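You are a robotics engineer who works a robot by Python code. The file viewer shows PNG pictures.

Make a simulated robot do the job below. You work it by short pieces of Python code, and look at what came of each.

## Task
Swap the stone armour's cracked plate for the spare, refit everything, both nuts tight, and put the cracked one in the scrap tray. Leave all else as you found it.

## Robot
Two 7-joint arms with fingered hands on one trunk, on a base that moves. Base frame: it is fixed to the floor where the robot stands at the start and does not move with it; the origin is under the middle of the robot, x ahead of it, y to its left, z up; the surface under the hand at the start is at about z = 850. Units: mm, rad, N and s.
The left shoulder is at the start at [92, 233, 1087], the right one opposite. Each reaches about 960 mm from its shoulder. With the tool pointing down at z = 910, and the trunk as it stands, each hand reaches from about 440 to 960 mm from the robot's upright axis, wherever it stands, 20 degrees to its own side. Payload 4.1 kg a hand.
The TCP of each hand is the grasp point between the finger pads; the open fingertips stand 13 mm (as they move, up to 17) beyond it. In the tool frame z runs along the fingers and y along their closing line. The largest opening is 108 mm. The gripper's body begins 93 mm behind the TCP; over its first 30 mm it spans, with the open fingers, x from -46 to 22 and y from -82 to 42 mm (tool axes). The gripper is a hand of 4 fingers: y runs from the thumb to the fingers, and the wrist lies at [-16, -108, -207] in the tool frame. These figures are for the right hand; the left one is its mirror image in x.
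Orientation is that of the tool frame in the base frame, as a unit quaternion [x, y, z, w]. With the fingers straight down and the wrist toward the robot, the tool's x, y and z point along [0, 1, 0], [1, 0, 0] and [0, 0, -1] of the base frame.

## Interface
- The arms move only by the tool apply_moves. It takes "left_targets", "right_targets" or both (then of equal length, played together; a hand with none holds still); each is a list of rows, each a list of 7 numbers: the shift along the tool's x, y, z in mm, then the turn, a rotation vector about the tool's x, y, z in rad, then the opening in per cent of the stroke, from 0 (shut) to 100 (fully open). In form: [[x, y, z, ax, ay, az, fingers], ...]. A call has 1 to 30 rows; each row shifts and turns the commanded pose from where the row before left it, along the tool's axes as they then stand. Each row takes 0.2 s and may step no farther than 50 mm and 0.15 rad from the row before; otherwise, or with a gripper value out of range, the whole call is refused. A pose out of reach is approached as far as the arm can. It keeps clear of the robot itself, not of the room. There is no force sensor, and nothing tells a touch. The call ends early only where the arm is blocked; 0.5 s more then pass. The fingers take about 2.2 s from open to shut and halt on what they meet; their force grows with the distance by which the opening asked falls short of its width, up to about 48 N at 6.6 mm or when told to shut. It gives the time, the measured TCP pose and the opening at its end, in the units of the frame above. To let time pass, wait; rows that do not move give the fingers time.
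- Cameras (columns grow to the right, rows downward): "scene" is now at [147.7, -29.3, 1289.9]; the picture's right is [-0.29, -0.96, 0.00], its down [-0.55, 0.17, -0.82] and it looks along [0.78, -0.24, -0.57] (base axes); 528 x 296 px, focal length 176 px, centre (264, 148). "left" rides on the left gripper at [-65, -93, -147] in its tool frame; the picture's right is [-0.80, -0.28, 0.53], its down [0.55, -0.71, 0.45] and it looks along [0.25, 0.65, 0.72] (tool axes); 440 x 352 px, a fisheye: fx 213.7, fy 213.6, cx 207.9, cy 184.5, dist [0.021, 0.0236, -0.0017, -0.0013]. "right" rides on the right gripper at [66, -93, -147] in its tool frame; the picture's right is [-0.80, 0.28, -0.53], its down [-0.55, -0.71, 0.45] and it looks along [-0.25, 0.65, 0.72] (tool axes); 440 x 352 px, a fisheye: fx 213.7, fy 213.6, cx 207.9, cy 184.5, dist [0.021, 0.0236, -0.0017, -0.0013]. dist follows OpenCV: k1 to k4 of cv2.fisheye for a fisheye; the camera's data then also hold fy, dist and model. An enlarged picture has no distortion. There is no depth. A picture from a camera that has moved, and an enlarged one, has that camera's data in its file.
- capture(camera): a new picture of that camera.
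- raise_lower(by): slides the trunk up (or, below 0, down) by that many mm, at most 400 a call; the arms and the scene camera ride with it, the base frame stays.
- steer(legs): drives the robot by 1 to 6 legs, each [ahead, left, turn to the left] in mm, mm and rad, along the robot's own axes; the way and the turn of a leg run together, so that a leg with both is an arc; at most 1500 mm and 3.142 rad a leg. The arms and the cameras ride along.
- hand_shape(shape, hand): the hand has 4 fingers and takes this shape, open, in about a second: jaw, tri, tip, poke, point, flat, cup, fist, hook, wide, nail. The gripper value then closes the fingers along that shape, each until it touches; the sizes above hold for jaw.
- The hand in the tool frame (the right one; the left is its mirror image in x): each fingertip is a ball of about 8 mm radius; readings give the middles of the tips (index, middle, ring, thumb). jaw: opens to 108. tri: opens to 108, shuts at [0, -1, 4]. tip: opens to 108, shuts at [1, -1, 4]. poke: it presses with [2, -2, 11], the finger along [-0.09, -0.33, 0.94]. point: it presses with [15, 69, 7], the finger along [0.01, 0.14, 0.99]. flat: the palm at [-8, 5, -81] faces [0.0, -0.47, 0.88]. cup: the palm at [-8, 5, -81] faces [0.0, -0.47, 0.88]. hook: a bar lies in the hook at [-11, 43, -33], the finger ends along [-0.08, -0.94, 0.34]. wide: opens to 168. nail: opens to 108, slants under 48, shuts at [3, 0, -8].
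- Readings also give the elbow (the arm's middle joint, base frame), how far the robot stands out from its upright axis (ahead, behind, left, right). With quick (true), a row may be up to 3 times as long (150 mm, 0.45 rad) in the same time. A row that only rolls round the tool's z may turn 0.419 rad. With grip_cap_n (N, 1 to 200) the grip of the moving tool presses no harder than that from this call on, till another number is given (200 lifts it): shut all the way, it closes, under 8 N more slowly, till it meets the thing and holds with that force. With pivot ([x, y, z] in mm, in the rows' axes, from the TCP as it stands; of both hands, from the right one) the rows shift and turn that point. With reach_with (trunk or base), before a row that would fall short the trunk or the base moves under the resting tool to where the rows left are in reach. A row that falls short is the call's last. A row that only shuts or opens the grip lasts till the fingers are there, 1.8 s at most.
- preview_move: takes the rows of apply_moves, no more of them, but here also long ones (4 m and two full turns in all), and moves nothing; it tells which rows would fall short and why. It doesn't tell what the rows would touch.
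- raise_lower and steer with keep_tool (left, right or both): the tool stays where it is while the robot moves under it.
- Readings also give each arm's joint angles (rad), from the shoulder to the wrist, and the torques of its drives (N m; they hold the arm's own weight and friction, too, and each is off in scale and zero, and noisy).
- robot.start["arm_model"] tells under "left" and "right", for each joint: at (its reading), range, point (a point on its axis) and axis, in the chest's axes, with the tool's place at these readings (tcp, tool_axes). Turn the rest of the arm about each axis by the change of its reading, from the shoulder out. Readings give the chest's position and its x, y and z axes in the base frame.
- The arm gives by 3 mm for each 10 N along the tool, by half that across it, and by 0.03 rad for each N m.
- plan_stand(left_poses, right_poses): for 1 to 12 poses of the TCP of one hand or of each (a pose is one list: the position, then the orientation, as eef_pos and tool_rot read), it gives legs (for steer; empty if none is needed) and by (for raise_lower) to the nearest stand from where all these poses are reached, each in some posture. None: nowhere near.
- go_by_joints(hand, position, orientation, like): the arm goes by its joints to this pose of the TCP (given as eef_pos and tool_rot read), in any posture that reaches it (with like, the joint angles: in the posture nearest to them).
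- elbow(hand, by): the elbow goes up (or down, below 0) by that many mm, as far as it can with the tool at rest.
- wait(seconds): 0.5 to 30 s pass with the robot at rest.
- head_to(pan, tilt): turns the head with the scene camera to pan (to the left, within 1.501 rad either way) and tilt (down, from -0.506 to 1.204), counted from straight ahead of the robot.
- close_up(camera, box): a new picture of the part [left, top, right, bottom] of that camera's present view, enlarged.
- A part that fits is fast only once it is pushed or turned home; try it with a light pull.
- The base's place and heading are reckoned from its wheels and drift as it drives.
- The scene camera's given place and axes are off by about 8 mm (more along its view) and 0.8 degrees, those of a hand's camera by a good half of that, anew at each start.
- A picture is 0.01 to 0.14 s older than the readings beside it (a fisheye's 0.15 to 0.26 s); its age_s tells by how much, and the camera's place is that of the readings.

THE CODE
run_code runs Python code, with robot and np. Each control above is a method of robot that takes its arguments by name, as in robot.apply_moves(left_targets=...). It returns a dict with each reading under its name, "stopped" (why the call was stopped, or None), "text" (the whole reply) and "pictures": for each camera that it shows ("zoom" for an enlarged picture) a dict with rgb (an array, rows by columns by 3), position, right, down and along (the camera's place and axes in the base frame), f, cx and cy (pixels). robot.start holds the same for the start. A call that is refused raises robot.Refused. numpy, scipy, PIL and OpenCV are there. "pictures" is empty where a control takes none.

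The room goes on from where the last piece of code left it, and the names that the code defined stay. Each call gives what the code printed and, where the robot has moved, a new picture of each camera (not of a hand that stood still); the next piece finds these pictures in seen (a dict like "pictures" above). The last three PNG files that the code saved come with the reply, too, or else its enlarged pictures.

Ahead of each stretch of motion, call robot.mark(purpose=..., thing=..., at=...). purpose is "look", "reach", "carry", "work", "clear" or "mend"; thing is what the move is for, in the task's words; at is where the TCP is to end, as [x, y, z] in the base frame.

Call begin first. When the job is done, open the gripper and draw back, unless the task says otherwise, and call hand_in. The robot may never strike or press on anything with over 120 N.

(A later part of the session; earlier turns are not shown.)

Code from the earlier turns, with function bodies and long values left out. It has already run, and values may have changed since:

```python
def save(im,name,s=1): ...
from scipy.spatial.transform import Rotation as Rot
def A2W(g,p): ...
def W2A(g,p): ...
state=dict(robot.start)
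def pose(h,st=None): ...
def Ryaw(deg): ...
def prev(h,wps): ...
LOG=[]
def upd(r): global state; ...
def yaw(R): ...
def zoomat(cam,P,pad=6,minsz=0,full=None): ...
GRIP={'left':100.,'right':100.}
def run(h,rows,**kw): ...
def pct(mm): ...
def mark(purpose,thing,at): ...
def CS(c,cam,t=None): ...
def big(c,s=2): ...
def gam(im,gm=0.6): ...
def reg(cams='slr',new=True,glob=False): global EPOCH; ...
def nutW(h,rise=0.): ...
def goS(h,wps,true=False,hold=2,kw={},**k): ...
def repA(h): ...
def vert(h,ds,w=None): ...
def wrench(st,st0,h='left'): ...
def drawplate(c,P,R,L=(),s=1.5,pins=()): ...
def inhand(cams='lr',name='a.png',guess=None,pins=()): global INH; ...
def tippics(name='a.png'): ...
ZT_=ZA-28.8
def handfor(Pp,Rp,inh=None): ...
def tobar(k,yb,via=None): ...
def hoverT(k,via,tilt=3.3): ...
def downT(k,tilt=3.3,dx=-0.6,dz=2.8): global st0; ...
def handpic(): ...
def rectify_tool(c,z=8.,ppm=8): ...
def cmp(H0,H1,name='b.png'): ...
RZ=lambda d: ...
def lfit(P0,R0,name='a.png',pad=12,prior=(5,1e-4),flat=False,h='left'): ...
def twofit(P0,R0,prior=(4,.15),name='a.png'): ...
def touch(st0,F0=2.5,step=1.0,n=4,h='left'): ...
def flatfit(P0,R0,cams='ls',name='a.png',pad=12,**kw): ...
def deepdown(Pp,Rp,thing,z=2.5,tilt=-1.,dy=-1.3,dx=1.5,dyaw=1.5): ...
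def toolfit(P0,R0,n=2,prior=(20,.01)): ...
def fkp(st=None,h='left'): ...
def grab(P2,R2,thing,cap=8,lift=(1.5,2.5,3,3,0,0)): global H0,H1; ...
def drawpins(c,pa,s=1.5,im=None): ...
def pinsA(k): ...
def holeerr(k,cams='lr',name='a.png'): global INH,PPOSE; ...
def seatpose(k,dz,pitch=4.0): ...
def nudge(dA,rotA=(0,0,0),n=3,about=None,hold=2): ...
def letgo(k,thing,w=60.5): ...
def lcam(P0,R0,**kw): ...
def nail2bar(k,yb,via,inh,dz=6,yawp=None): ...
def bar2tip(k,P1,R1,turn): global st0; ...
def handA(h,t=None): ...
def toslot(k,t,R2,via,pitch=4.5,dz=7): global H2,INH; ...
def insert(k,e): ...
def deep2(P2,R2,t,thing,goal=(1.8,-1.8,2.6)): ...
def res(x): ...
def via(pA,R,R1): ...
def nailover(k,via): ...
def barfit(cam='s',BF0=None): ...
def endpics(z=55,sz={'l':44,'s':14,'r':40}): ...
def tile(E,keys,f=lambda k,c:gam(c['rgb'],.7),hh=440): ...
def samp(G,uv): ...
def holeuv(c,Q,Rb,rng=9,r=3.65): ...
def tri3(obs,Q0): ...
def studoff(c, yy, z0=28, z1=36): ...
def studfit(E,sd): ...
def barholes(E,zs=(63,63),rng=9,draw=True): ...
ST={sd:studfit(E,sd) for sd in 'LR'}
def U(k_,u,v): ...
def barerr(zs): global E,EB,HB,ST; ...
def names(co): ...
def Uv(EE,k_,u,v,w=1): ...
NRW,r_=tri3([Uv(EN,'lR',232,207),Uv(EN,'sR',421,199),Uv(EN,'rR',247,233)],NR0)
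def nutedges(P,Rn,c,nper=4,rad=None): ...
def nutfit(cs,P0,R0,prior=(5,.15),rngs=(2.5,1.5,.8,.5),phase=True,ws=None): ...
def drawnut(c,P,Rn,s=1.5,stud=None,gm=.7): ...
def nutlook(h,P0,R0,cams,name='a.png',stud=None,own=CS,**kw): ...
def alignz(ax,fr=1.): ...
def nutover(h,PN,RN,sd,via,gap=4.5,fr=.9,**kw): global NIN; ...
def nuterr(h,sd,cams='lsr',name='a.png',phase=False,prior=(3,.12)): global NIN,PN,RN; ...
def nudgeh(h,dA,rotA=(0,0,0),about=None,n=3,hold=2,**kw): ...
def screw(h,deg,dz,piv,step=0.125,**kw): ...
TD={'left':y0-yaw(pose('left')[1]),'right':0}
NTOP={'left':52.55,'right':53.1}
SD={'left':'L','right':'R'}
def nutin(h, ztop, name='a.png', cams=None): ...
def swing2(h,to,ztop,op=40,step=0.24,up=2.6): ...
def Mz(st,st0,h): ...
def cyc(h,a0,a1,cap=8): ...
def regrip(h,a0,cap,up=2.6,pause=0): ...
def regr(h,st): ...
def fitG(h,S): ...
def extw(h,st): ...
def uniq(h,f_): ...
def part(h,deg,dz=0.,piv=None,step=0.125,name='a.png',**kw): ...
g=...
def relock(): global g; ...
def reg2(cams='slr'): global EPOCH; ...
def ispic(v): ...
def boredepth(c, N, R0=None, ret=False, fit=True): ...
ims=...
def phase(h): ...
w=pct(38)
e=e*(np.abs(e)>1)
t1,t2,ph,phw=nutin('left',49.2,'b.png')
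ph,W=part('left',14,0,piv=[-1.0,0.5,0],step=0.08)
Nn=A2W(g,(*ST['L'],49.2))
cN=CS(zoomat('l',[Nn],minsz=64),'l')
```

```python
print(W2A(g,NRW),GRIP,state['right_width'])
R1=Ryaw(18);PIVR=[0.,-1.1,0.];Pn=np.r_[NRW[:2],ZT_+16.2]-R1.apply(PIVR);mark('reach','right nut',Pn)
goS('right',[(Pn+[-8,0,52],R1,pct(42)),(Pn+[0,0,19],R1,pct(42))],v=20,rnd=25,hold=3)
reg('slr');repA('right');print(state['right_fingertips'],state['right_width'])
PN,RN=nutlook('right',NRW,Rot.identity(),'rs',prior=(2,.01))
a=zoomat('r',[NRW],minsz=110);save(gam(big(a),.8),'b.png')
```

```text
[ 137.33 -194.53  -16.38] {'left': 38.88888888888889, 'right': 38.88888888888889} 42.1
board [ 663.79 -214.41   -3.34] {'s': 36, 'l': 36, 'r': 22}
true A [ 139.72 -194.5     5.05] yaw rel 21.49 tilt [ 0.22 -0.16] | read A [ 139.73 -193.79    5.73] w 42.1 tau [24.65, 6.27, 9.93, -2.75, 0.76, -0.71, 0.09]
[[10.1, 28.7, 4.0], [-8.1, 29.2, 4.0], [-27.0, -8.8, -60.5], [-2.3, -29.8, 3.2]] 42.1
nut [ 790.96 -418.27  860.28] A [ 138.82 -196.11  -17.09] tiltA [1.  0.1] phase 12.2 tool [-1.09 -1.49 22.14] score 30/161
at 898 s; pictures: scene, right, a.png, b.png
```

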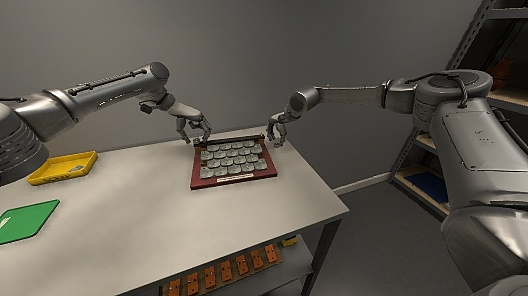

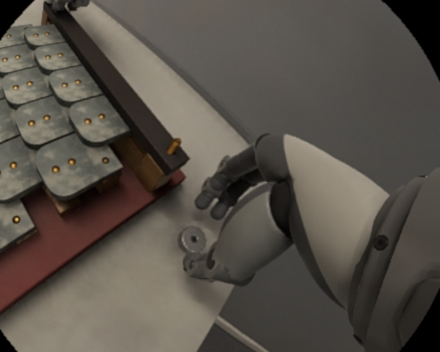

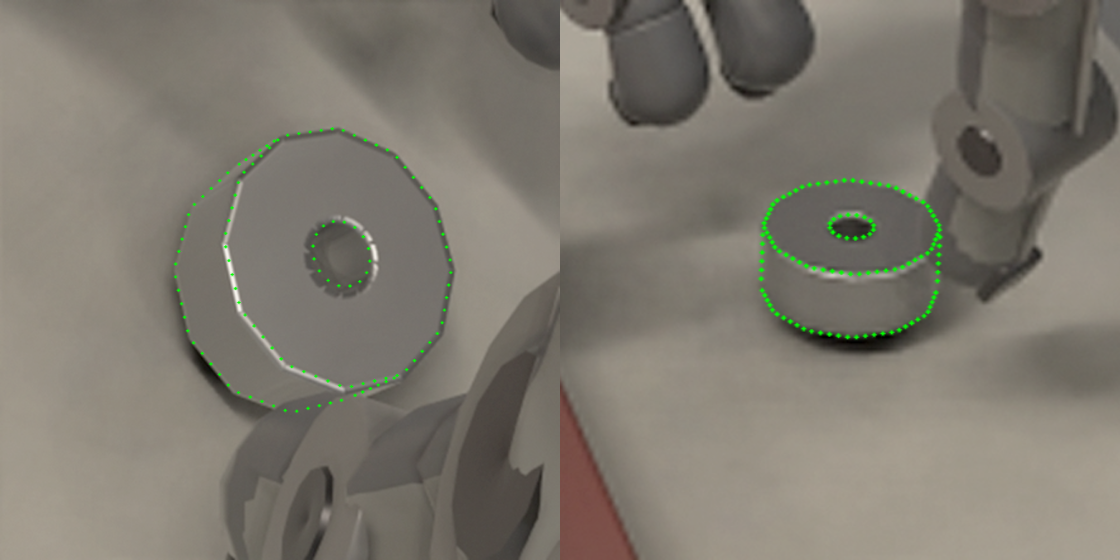

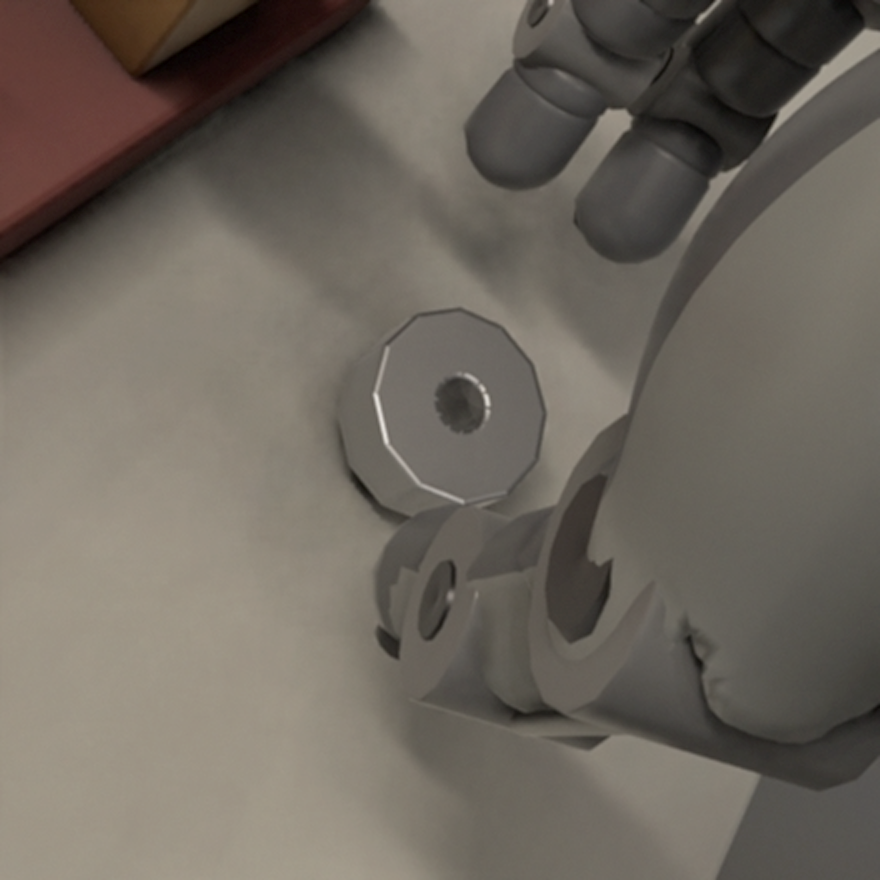

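```python
st0=state;w=pct(39);f0=fkp(h='right')
run('right',[[-0.4,0,3.5,0,0,0,w],[-0.3,0,5.5,0,0,0,w],[0,0,5,0,0,0,w],[0,0,3,0,0,0,w],[0,0,1.6,0,0,0,w],[0,0,0,0,0,0,w],[0,0,0,0,0,0,w]]);print(fkp(h='right')-f0,wrench(state,st0,'right')[2])
reg('slr');PN,RN=nutlook('right',PN,RN,'rs',name='b.png',prior=(2,.02),phase=False);p,R=handA('right');t=R.inv().apply(PN-p);e=t-np.array([0.5,-1.1,2.6])
if np.abs(e).max()<3.5:
    run('right',[[float(e[0]*.6),float(e[1]*.6),float(min(e[2]*.7,0.8)),0,0,0,GRIP['right']],[0,0,0,0,0,0,0]],grip_cap_n=6);upd(robot.wait(seconds=1.6));print(state['right_width'],state['right_fingertips'],wrench(state,st0,'right')[2])
    mark('carry','right nut',nutW('right',6));f0=fkp(h='right')
    run('right',vert('right',(1.2,2.2,3.5,4,3,0,0)));reg('slr');p,R=handA('right')
    PN,RN=nutlook('right',p+R.apply([0.8,-1,3.3]),RN,'rs',prior=(3,.15));print(state['right_width'],state['right_fingertips'])
```

```text
[  0.89  -0.55 -17.45] (0, array([ 0.2,  0.7, -0.1]), 0.83)
board [ 663.94 -214.36   -3.33] {'s': 36, 'l': 36, 'r': 21}
nut [ 791.32 -418.68  859.98] A [ 139.05 -196.57  -17.39] tiltA [2.1 0.9] phase 10.3 tool [-2.47 -0.39  2.92] score 22/156
17.1 [[9.5, 14.6, 4.0], [-10.6, 13.4, 4.0], [-26.9, -4.3, -70.0], [-1.2, -20.1, 3.2]] (0, array([-0. ,  0.4,  0.1]), 2.1)
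board [ 663.76 -214.34   -3.33] {'s': 36, 'l': 36, 'r': 23}
nut [ 791.74 -417.6   874.22] A [ 139.58 -195.47   -3.14] tiltA [ 1.3 -0.5] phase 8.9 tool [0.84 0.04 3.39] score 7/149
17.0 [[9.5, 14.6, 4.0], [-10.6, 13.4, 4.0], [-26.9, -4.3, -70.0], [-1.2, -20.1, 3.2]]
at 905 s; pictures: scene, right, b.png, a.png
```

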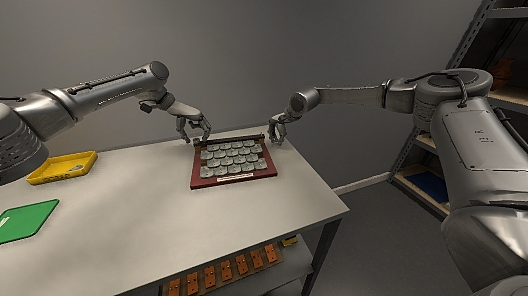

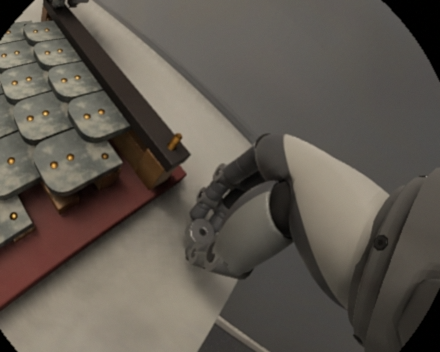

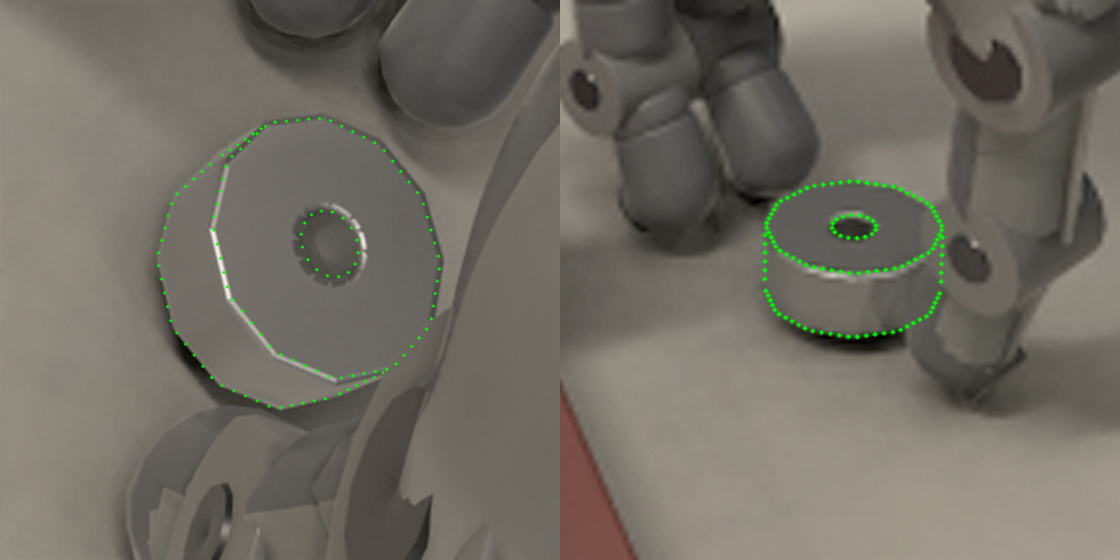

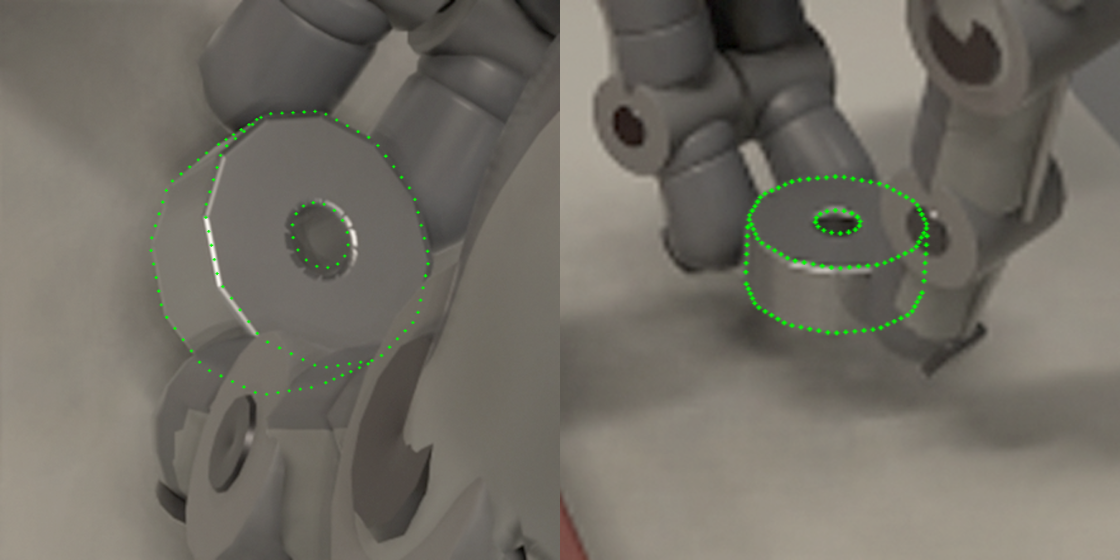

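```python
eb,tl=nutover('right',PN,RN,'R',lambda p,R1,P:[(p+[0,2,55],R1,0),(P+[0,-35,14],R1,0)],fr=0.,cams='rsl')
```

```text
board [ 663.93 -214.89   -3.34] {'s': 36, 'l': 36, 'r': 29}
nut [ 794.29 -349.47  944.07] A [ 137.99 -126.75   66.7 ] tiltA [-1.2  1.1] phase 8.2 tool [-0.5  -0.56  2.51] score -24/221
bore-stud [-0.49  0.33  5.21] tilt [-1.2  1.1] w 16.9
at 908 s; pictures: scene, right, a.png
```

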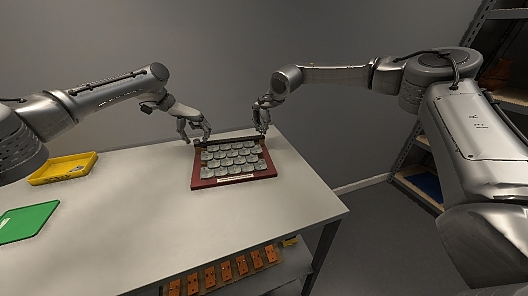

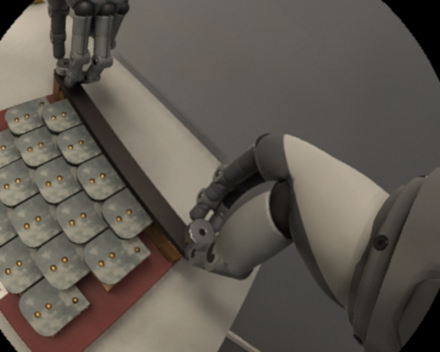

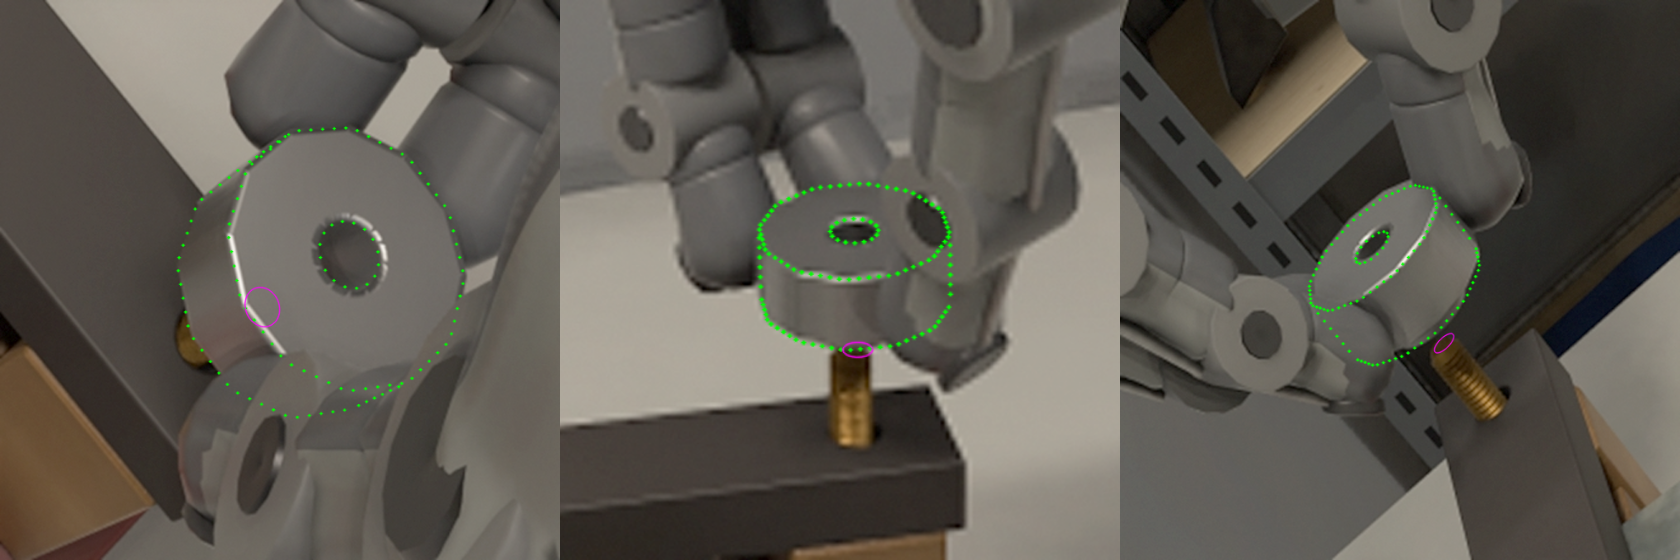

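```python
A_s=[];b_s=[]
for cam in 'sl':
    c=CS(zoomat(cam,A2W(g,[(139,-127,54),(139,-127,30),(150,-138,40),(128,-116,40)]),pad=1),cam);n,o,wd=studoff(c,-127,38,44);nA=Rot.from_euler('z',-g[3]).apply(n);print(cam,nA,o,wd);A_s.append(nA[:2]);b_s.append(o)
x=np.linalg.solve(np.array(A_s),np.array(b_s));print(x);ST['R']=(np.array([139.2,-127])+x)*.75+ST['R']*.25;print(ST)
eb=W2A(g,PN+RN.apply([0,0,-13.5]))-np.r_[ST['R'],48];print(eb)
st0=state
if np.abs(x).max()<1.5:
    nudgeh('right',[-eb[0]*.8,-eb[1]*.8,-3.6],[0.5,0.6,0],n=3,hold=2);eb,tl=nuterr('right','R',cams='rsl')
```

```text
s [0.21 0.98 0.  ] 0.49999999999997646 4.899999999999982
l [0.98 0.2  0.  ] 0.14999999999997815 5.299999999999981
[0.05 0.5 ]
{'L': array([139.23, 126.85]), 'R': array([ 139.13, -126.71])}
[-0.85 -0.3   5.21]
board [ 663.96 -214.64   -3.35] {'s': 36, 'l': 36, 'r': 29}
nut [ 794.75 -348.93  940.76] A [ 138.41 -126.43   63.39] tiltA [ 2.  -0.5] phase 9.1 tool [-0.02  0.63  3.19] score 2/222
bore-stud [-1.18  0.39  1.9 ] tilt [ 2.  -0.5] w 16.4
at 910 s; pictures: scene, right, a.png
```

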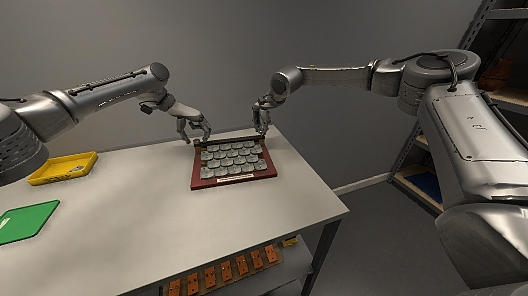

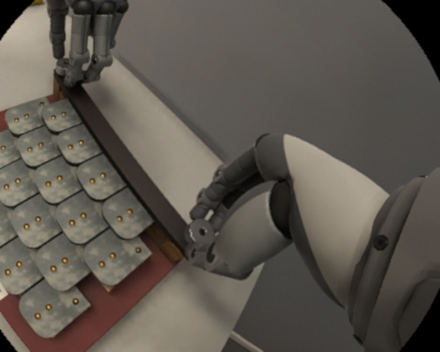

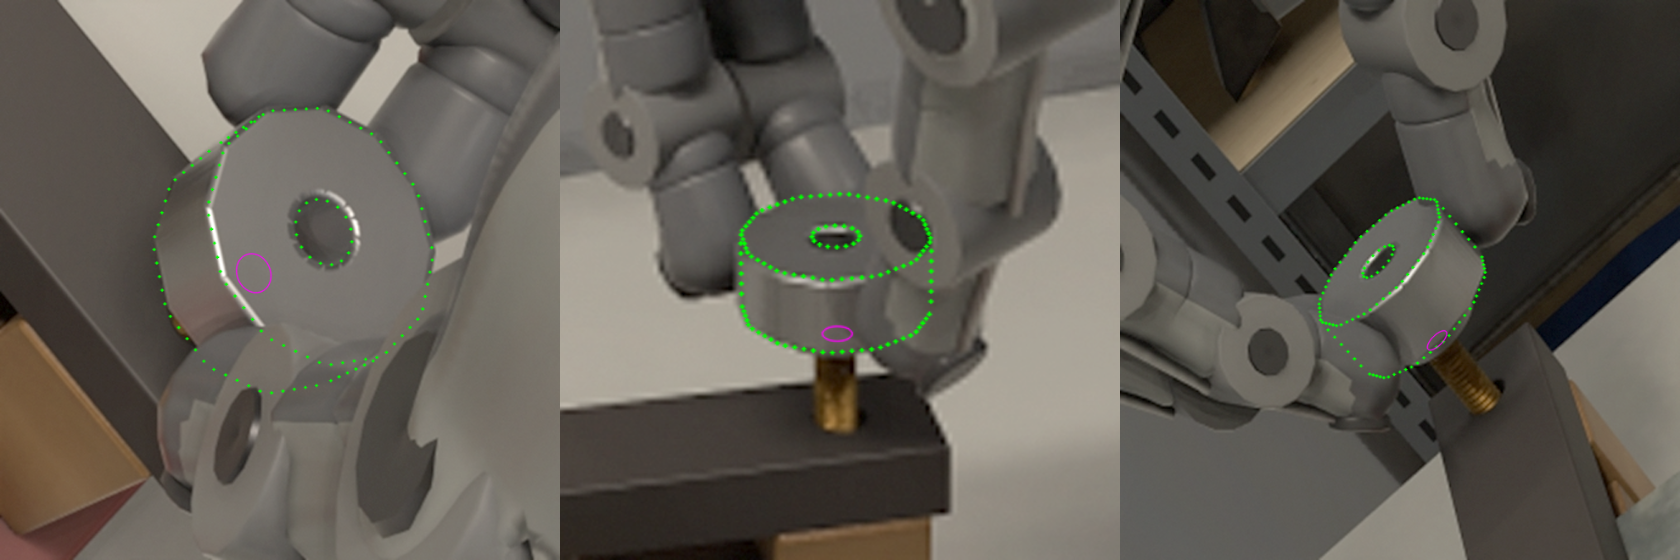

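```python
nudgeh('right',[0.8,-0.2,-0.8],n=2,hold=0);nudgeh('right',[0,0,-5.0],n=4,hold=2);eb,tl=nuterr('right','R',cams='rsl',name='b.png');Fw=wrench(state,st0,'right')[2];print(Fw)
if eb[2]<-2.5 and Fw[1][2]>-2:
    f0=fkp(h='right');nudgeh('right',[-eb[0]*.3,-eb[1]*.3,-8.2-eb[2]],n=4,hold=2);touch(st0,F0=2.0,step=0.9,n=3,h='right');print(fkp(h='right')-f0);eb,tl=nuterr('right','R',cams='rsl');print(wrench(state,st0,'right')[2])
```

```text
board [ 663.83 -214.44   -3.34] {'s': 36, 'l': 36, 'r': 29}
nut [ 795.82 -348.83  934.83] A [ 139.59 -126.48   57.46] tiltA [1.3 1.6] phase 7.0 tool [ 0.36 -0.12  2.56] score -4/215
bore-stud [ 0.15 -0.15 -4.03] tilt [1.3 1.6] w 15.8
(0, array([-0.4,  0. , -0.2]), 0.91)
touch z [ 797.1 -350.6  932.4] F [-2.5  0.5 -2.5]
[ 0.12 -0.38 -5.2 ]
board [ 663.99 -214.5    -3.32] {'s': 36, 'l': 36, 'r': 28}
nut [ 795.94 -349.31  930.66] A [ 139.54 -126.94   53.29] tiltA [0.9 0.1] phase 10.2 tool [ 2.06 -0.21  2.53] score -0/228
bore-stud [ 0.19 -0.26 -8.2 ] tilt [0.9 0.1] w 15.2
(0, array([-2.5,  0.5, -2.5]), 1.17)
at 916 s; pictures: scene, right, b.png, a.png
```

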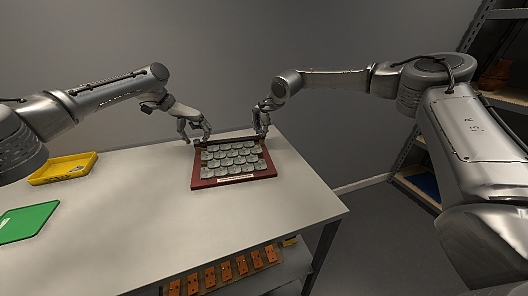

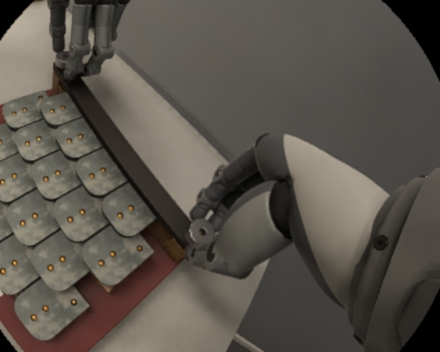

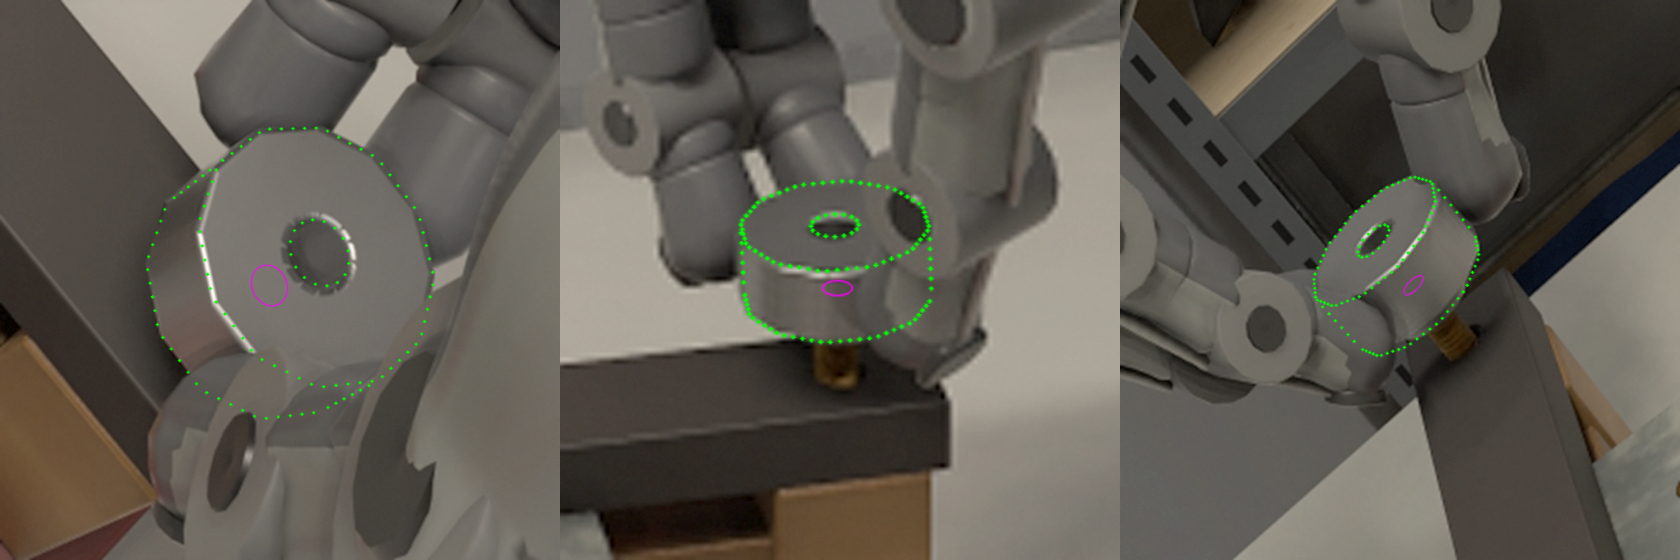

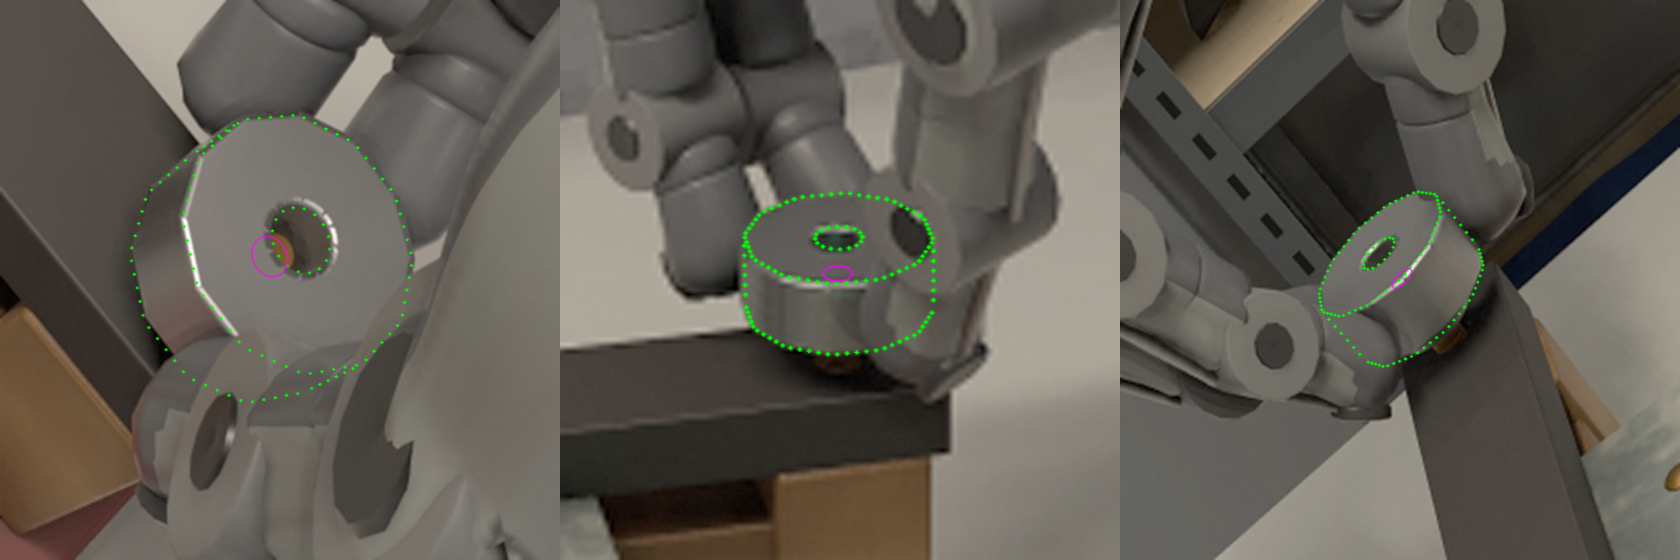

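```python
p,R=pose('right');pv=prev('right',[(p,Ryaw(a)) for a in range(5,-106,-10)]);print(pv['text'][:200])
y0=yaw(R);r=screw('right',-105-y0,-0.45,[0.8,-0.6,4]);print(r['stopped'],y0,yaw(pose('right')[1]),extw('right',state))
TD['right']=y0-yaw(pose('right')[1]);eb,tl=nuterr('right','R',cams='rsl',phase=True,prior=(3,.01));NTOP['right']=52.95
```

```text
every row is in reach
right fingertips at the last pose, as now bent (base frame): [[803.0, -365.0, 927.0], [785.0, -359.0, 926.0], [772.0, -337.0, 1002.0], [801.0, -330.0, 928.0]]
None 18.07247652532442 -105.06071972075817 (array([ 2.63,  4.39,  0.11,  0.06, -0.01, -0.06]), np.float64(0.08))
board [ 664.25 -215.37   -3.38] {'s': 36, 'l': 36, 'r': 12}
nut [ 795.87 -350.08  929.97] A [ 139.34 -126.71   52.6 ] tiltA [0.4 0.7] phase 7.8 tool [4.24 0.77 1.88] score -22/235
bore-stud [ 0.12 -0.16 -8.9 ] tilt [0.4 0.7] w 17.8
at 920 s; pictures: scene, right, a.png
```

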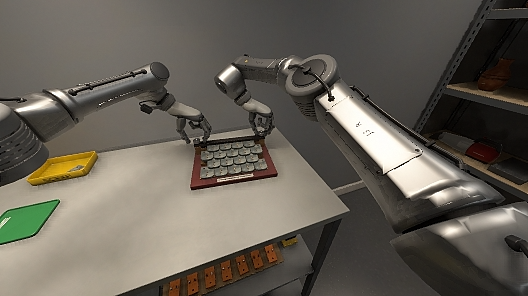

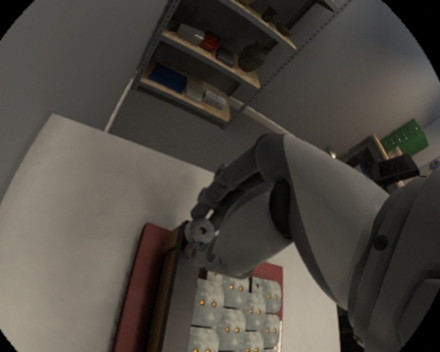

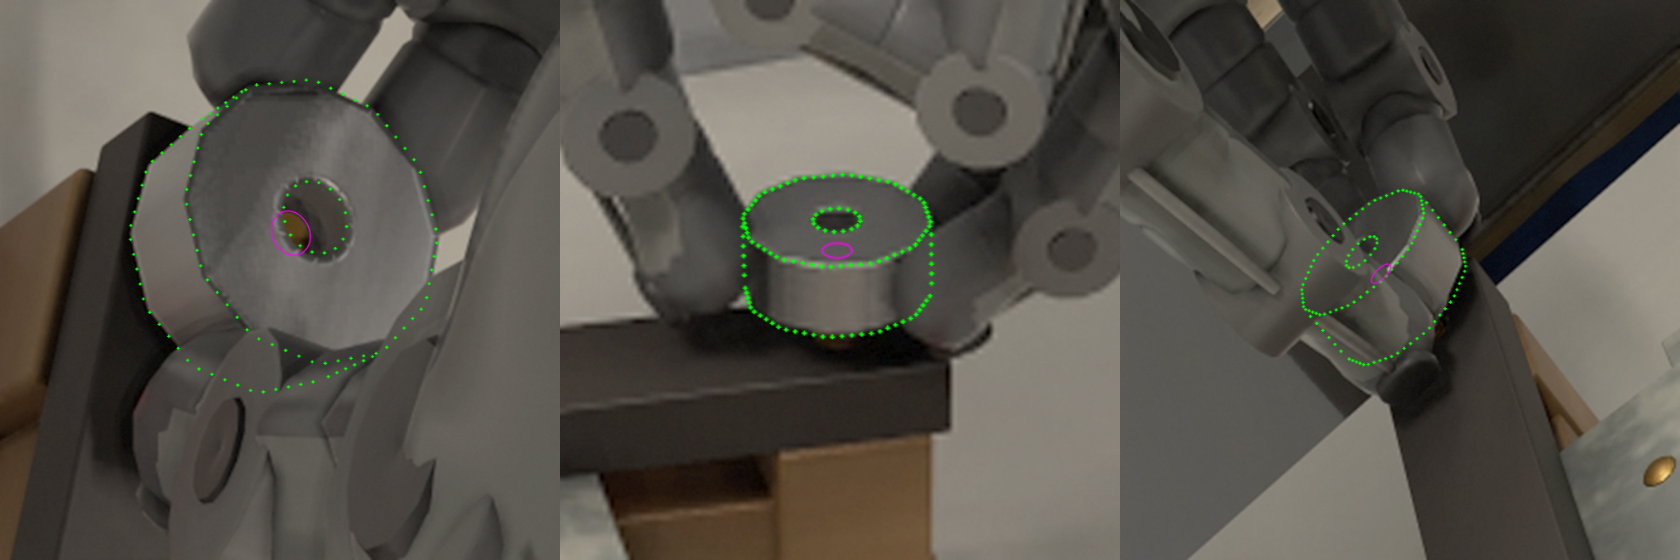

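```python
PIV=[0.6,-0.9,0.];NTOP['right']=52.85
def cyc(h,a0,a1,cap=8):
    regrip(h,a0,cap,up=2.4);y0=yaw(pose(h)[1]);r=screw(h,a1-y0,(a1-y0)/360,PIV);d=y0-yaw(pose(h)[1]);TD[h]+=d;NTOP[h]-=(d-6)/360
    reg('slr');P,Rn=nutlook(h,A2W(g,(*ST[SD[h]],NTOP[h])),Rot.identity(),'rsl',stud=A2W(g,(*ST[SD[h]],48)),prior=(1.5,.01));W=extw(h,state)[0]
    print('turned %.0f total %.0f expect top %.2f'%(d,TD[h],NTOP[h]),r['stopped'],'w',state[h+'_width'],'F',W[:3],'Mz',W[5]);return r
gs=g.copy()
for i in range(5):
    r=cyc('right',20,-106,cap=7)
    if r['stopped'] or np.linalg.norm(A2W(g,(139,127,0))-A2W(gs,(139,127,0)))>5:break
```

```text
board [ 663.69 -215.82   -2.9 ] {'s': 36, 'l': 36, 'r': 18}
 in tool [ 1.9 -2.4  0.2] [ 2.3 -2.7  0.6] phase w 10.9
board [ 664.39 -215.7    -3.48] {'s': 36, 'l': 36, 'r': 14}
nut [ 795.86 -350.69  929.84] A [ 139.42 -126.76   52.47] tiltA [ 1.2 -0.4] phase 6.0 tool [2.74 0.72 1.51] score -7/232
turned 127 total 250 expect top 52.51 None w 19.9 F [-0.66  2.86  0.56] Mz -0.07
board [ 664.01 -214.7    -3.35] {'s': 36, 'l': 36, 'r': 29}
 in tool [ 0.1 -0.9  2.3] [ 0.6 -1.6  2.1] phase w 4.9
board [ 663.74 -214.9    -3.37] {'s': 36, 'l': 36, 'r': 15}
nut [ 795.49 -349.53  929.54] A [ 139.44 -126.65   52.17] tiltA [ 1.1 -0.1] phase 11.7 tool [2.24 0.47 1.03] score 21/230
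turned 126 total 376 expect top 52.18 None w 17.7 F [ 2.08 -1.29  1.52] Mz -0.07
board [ 663.84 -215.43   -3.08] {'s': 36, 'l': 36, 'r': 29}
 in tool [2.7 1.2 2.4] [ 3.5 -0.   1.3] phase w 12.9
board [ 664.05 -215.02   -3.31] {'s': 36, 'l': 36, 'r': 12}
nut [ 795.95 -349.53  929.23] A [ 139.44 -126.68   51.86] tiltA [ 1.2 -0.5] phase 5.5 tool [3.52 0.2  1.71] score -11/236
turned 126 total 501 expect top 51.85 None w 16.2 F [3.53 1.5  1.  ] Mz 0.04
board [ 663.73 -215.22   -3.22] {'s': 36, 'l': 36, 'r': 29}
 in tool [ 3.5 -1.9  2.7] [ 3.1 -1.4  4.4] phase w 8.1
board [ 663.87 -215.42   -3.82] {'s': 36, 'l': 36, 'r': 10}
nut [ 794.17 -351.46  929.04] A [ 139.07 -127.06   51.67] tiltA [ 0.7 -0.4] phase 29.9 tool [-0.45  0.08  0.35] score -34/229
turned 126 total 628 expect top 51.51 None w 18.6 F [-5.4   3.38  0.69] Mz 0.01
board [ 663.25 -215.69   -3.32] {'s': 36, 'l': 36, 'r': 28}
 in tool [1.8 1.2 2.3] [2.2 0.9 2.6] phase w 10.8
board [ 663.48 -215.45   -3.59] {'s': 36, 'l': 36, 'r': 15}
nut [ 794.51 -350.62  928.59] A [ 139.24 -126.69   51.22] tiltA [ 1.3 -0.4] phase 3.2 tool [3.15 1.03 1.1 ] score -1/236
turned 127 total 755 expect top 51.18 None w 17.9 F [-3.99  3.62  0.31] Mz -0.09
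at 971 s; pictures: scene, a.png
```

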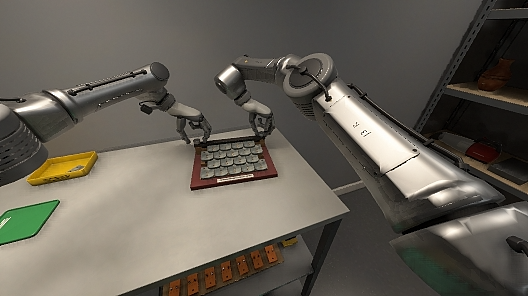

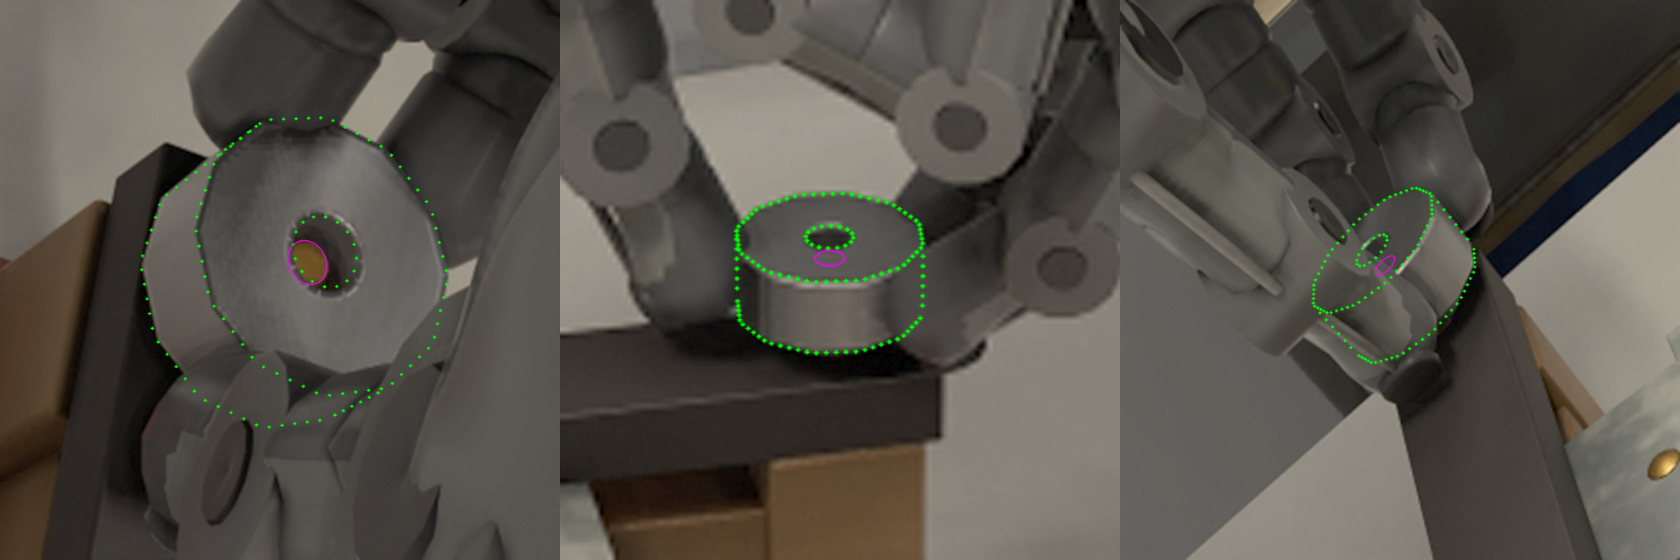

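```python
def cyc(h,a0,a1,cap=8,up=3.0):
    regrip(h,a0,cap,up=up);y0=yaw(pose(h)[1]);r=screw(h,a1-y0,0.2,PIV);d=y0-yaw(pose(h)[1]);TD[h]+=d;NTOP[h]-=(d-6)/360
    reg('slr');P,Rn=nutlook(h,A2W(g,(*ST[SD[h]],NTOP[h])),Rot.identity(),'rsl',stud=A2W(g,(*ST[SD[h]],48)),prior=(1.5,.01));W=extw(h,state)[0]
    print('turned %.0f total %.0f expect top %.2f'%(d,TD[h],NTOP[h]),r['stopped'],'w',state[h+'_width'],'F',W[:3],'Mz',W[5]);return r
PIV=[0.9,-0.6,0.]
for i in range(5):
    r=cyc('right',20,-106,cap=7)
    if r['stopped'] or np.linalg.norm(A2W(g,(139,127,0))-A2W(gs,(139,127,0)))>5:break
Nn=A2W(g,(*ST['R'],NTOP['right']));cN=CS(zoomat('r',[Nn],minsz=64),'r');save(np.hstack([ims[0],boredepth(cN,Nn)]),'b.png')
```

```text
board [ 663.07 -214.6    -3.41] {'s': 36, 'l': 36, 'r': 29}
 in tool [3.8 2.6 4.9] [4.5 1.9 4.3] phase w 5.7
board [ 663.17 -215.3    -3.59] {'s': 36, 'l': 36, 'r': 12}
nut [ 794.19 -350.59  928.3 ] A [ 139.24 -126.83   50.93] tiltA [ 1.6 -0.3] phase 29.4 tool [-0.93  0.26  1.05] score 9/227
turned 126 total 881 expect top 50.85 None w 16.9 F [-0.89  6.48  0.36] Mz -0.04
board [ 663.55 -215.74   -3.31] {'s': 36, 'l': 36, 'r': 28}
 in tool [-3.  -0.4  3.1] [-3.2 -0.1  4.2] phase w 1.7
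board [ 663.34 -215.13   -3.53] {'s': 36, 'l': 36, 'r': 15}
nut [ 794.5  -350.13  927.84] A [ 139.23 -126.66   50.48] tiltA [ 1.5 -0.4] phase 27.0 tool [2.93 0.48 2.36] score 3/232
turned 126 total 1007 expect top 50.51 None w 17.9 F [3.29 0.21 0.27] Mz -0.05
board [ 663.13 -213.31   -3.49] {'s': 36, 'l': 36, 'r': 29}
 in tool [1.9 0.6 1.6] [ 2.7 -0.2  1.1] phase w 25.8
board [ 663.15 -215.1    -3.6 ] {'s': 36, 'l': 36, 'r': 12}
nut [ 794.13 -350.46  927.56] A [ 139.23 -126.86   50.2 ] tiltA [ 1.2 -0.7] phase 26.5 tool [0.95 2.82 1.6 ] score -8/229
turned 126 total 1133 expect top 50.18 None w 19.9 F [-0.47  3.7   0.03] Mz -0.05
board [ 663.06 -215.73   -3.2 ] {'s': 36, 'l': 36, 'r': 23}
 in tool [1.4 0.2 3.3] [1.6 0.4 4.1] phase w 27.6
board [ 663.23 -214.07   -3.52] {'s': 36, 'l': 36, 'r': 15}
nut [ 794.45 -349.08  927.22] A [ 139.26 -126.7    49.85] tiltA [ 1.3 -0.6] phase 2.4 tool [ 3.56 -0.46  1.84] score 15/237
turned 126 total 1259 expect top 49.85 None w 16.8 F [2.3  0.49 0.55] Mz 0.04
board [ 663.04 -214.41   -3.41] {'s': 36, 'l': 36, 'r': 29}
 in tool [ 2.4 -1.6  4. ] [ 2.8 -2.   4. ] phase w 4.6
board [ 663.49 -215.52   -3.69] {'s': 36, 'l': 36, 'r': 15}
nut [ 794.24 -351.05  926.84] A [ 139.19 -126.84   49.48] tiltA [ 1.2 -0.6] phase 29.5 tool [1.22 2.81 1.56] score -13/222
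turned 126 total 1384 expect top 49.51 None w 15.9 F [-3.36  3.06  0.52] Mz -0.03
stud [-0.8  -0.48  1.9 ] bore [ 0.22 -0.42  3.5 ] tan 0.73 depth 1.40 by outline 1.10 phase 29.4
at 1022 s; pictures: scene, a.png, b.png
```

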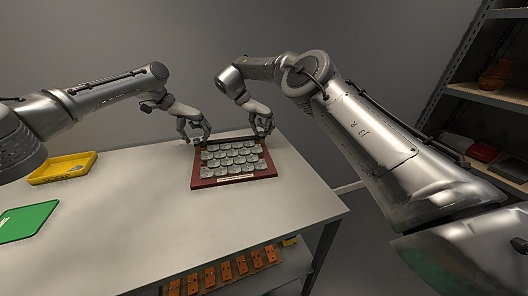

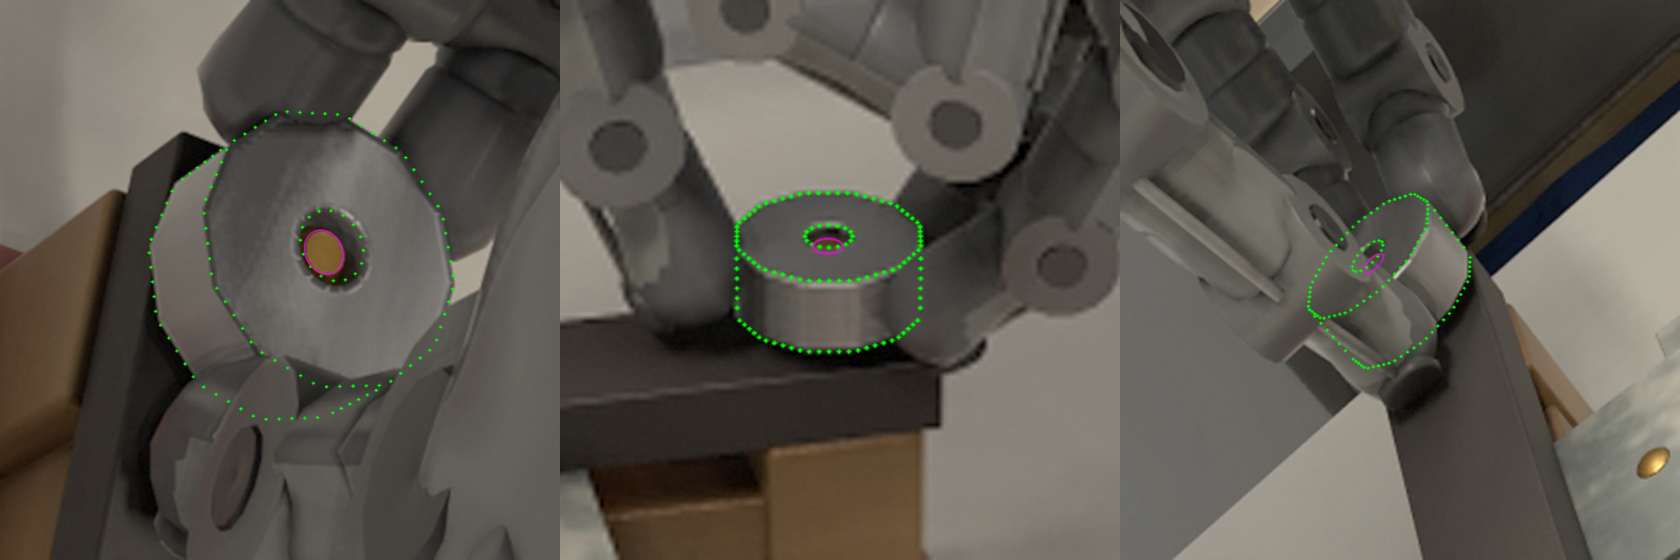

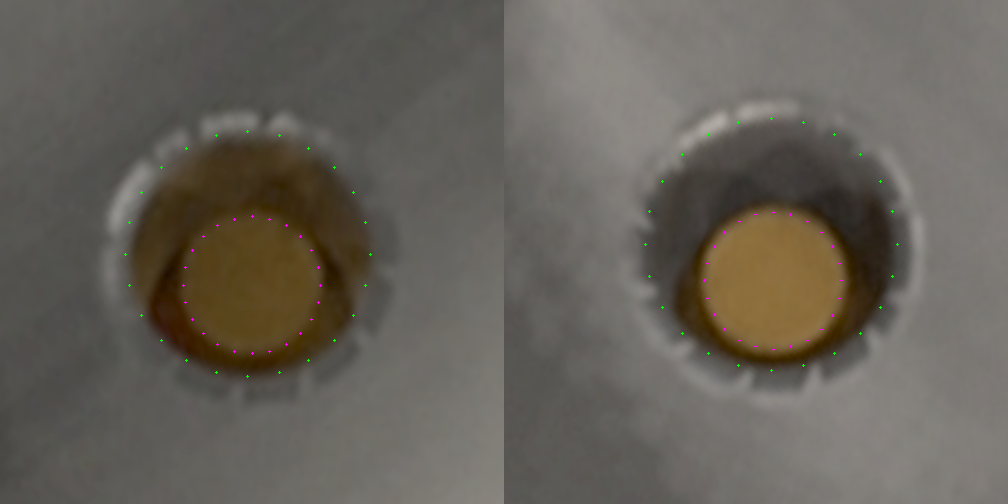

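```python
NTOP['right']=49.35
regrip('right',20,15,up=2.8,pause=5)
t1,t2,ph0,phw=nutin('right',NTOP['right'],None);print('gripped: phase in hand %.1f, on board %.1f'%(ph0,(phw-np.degrees(g[3]))%30),t1.round(1),state['right_width'],extw('right',state))
for dg in (62,22,21,21):
    gy=g[3];ph,W=part('right',dg,0.05,piv=[1.0,-0.2,0],step=0.11);dph=(ph-ph0+15)%30-15;ph0=ph
    if abs(W[5])>0.25 or abs(g[3]-gy)>np.radians(1.2) or state['right_width']<11:break
```

```text
board [ 663.48 -214.74   -3.38] {'s': 36, 'l': 36, 'r': 29}
 in tool [2.9 2.3 2. ] [3.2 2.1 2.5] phase w 0.6
gripped: phase in hand 16.5, on board 7.1 [-0.9  0.9  3.4] 17.5 (array([-2.15, -1.64,  2.27, -0.16, -0.05, -0.18]), np.float64(0.08))
board [ 664.17 -214.62   -3.54] {'s': 36, 'l': 36, 'r': 18}
  hand 20.2->-41.8  nut phase in hand 29.6, on board 22.1 tool [1.3 2.  4. ] w 18.1 F [-2.72 -0.65 -0.9 ] Mz 0.05 None
board [ 663.47 -214.74   -3.6 ] {'s': 36, 'l': 36, 'r': 9}
  hand -41.8->-64.0  nut phase in hand 17.4, on board 12.2 tool [0.2 1.4 3.9] w 18.4 F [-2.97  1.75 -0.94] Mz -0.05 None
board [ 663.56 -214.61   -3.55] {'s': 36, 'l': 36, 'r': 10}
  hand -64.0->-85.2  nut phase in hand 27.3, on board 11.1 tool [1.  0.4 3.3] w 19.4 F [-1.91  2.98  0.59] Mz -0.07 None
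board [ 663.29 -214.91   -3.58] {'s': 36, 'l': 36, 'r': 12}
  hand -85.2->-106.2  nut phase in hand 17.7, on board 29.7 tool [1.2 3.3 3. ] w 19.2 F [-1.17  5.96  0.1 ] Mz -0.01 None
at 1037 s; pictures: scene, a.png
```

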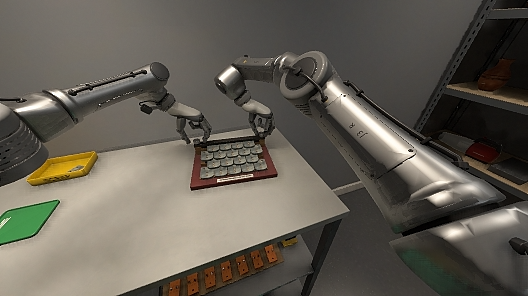

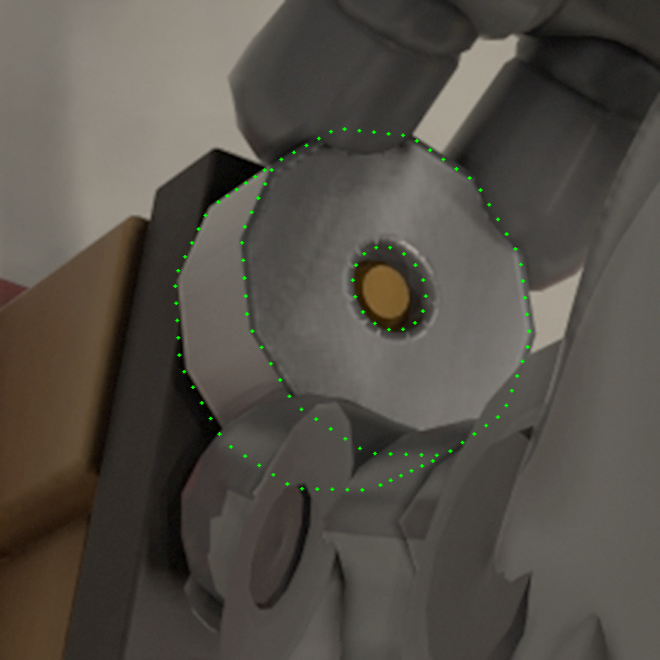

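```python
print(state['time'],GRIP,state['right_width'],state['left_width'],yaw(pose('right')[1]),yaw(pose('left')[1]))
reg('slr')
Nn=A2W(g,(*ST['R'],49.2));cN=CS(zoomat('r',[Nn],minsz=64),'r');save(np.hstack([ims[0],boredepth(cN,Nn)]),'b.png')
P,Rn=nutlook('right',Nn,Rot.identity(),'rsl',stud=A2W(g,(*ST['R'],48)),prior=(1.5,.01))
for s in LOG[-6:]:print(s['time'],'yaw %.0f'%yaw(pose('right',s)[1]),s['right_width'],*extw('right',s))
```

```text
1037.4 {'left': 38.88888888888889, 'right': 0} 19.2 41.9 -106.21169720102421 -88.16692599131666
board [ 663.26 -215.06   -3.59] {'s': 36, 'l': 36, 'r': 15}
stud [-0.56 -0.18  1.9 ] bore [ 0.22 -0.24  3.5 ] tan 0.73 depth 1.07 by outline 0.77 phase 26.7
nut [ 794.29 -350.12  926.63] A [ 139.23 -126.59   49.26] tiltA [ 1.4 -0.6] phase 27.3 tool [1.72 2.57 1.53] score 13/225
1025.8 yaw 20 37.8 [-0.89 -0.23  1.36  0.06 -0.08 -0.01] 0.08
1028.8 yaw 20 17.5 [-2.15 -1.64  2.27 -0.16 -0.05 -0.18] 0.08
1031.7 yaw -42 18.1 [-2.72 -0.65 -0.9   0.12 -0.06  0.05] 0.08
1033.4 yaw -64 18.4 [-2.97  1.75 -0.94  0.18  0.09 -0.05] 0.08
1035.1 yaw -85 19.4 [-1.91  2.98  0.59  0.03  0.04 -0.07] 0.08
1037.4 yaw -106 19.2 [-1.17  5.96  0.1  -0.05 -0.06 -0.01] 0.08
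at 1037 s; pictures: b.png, a.png
```

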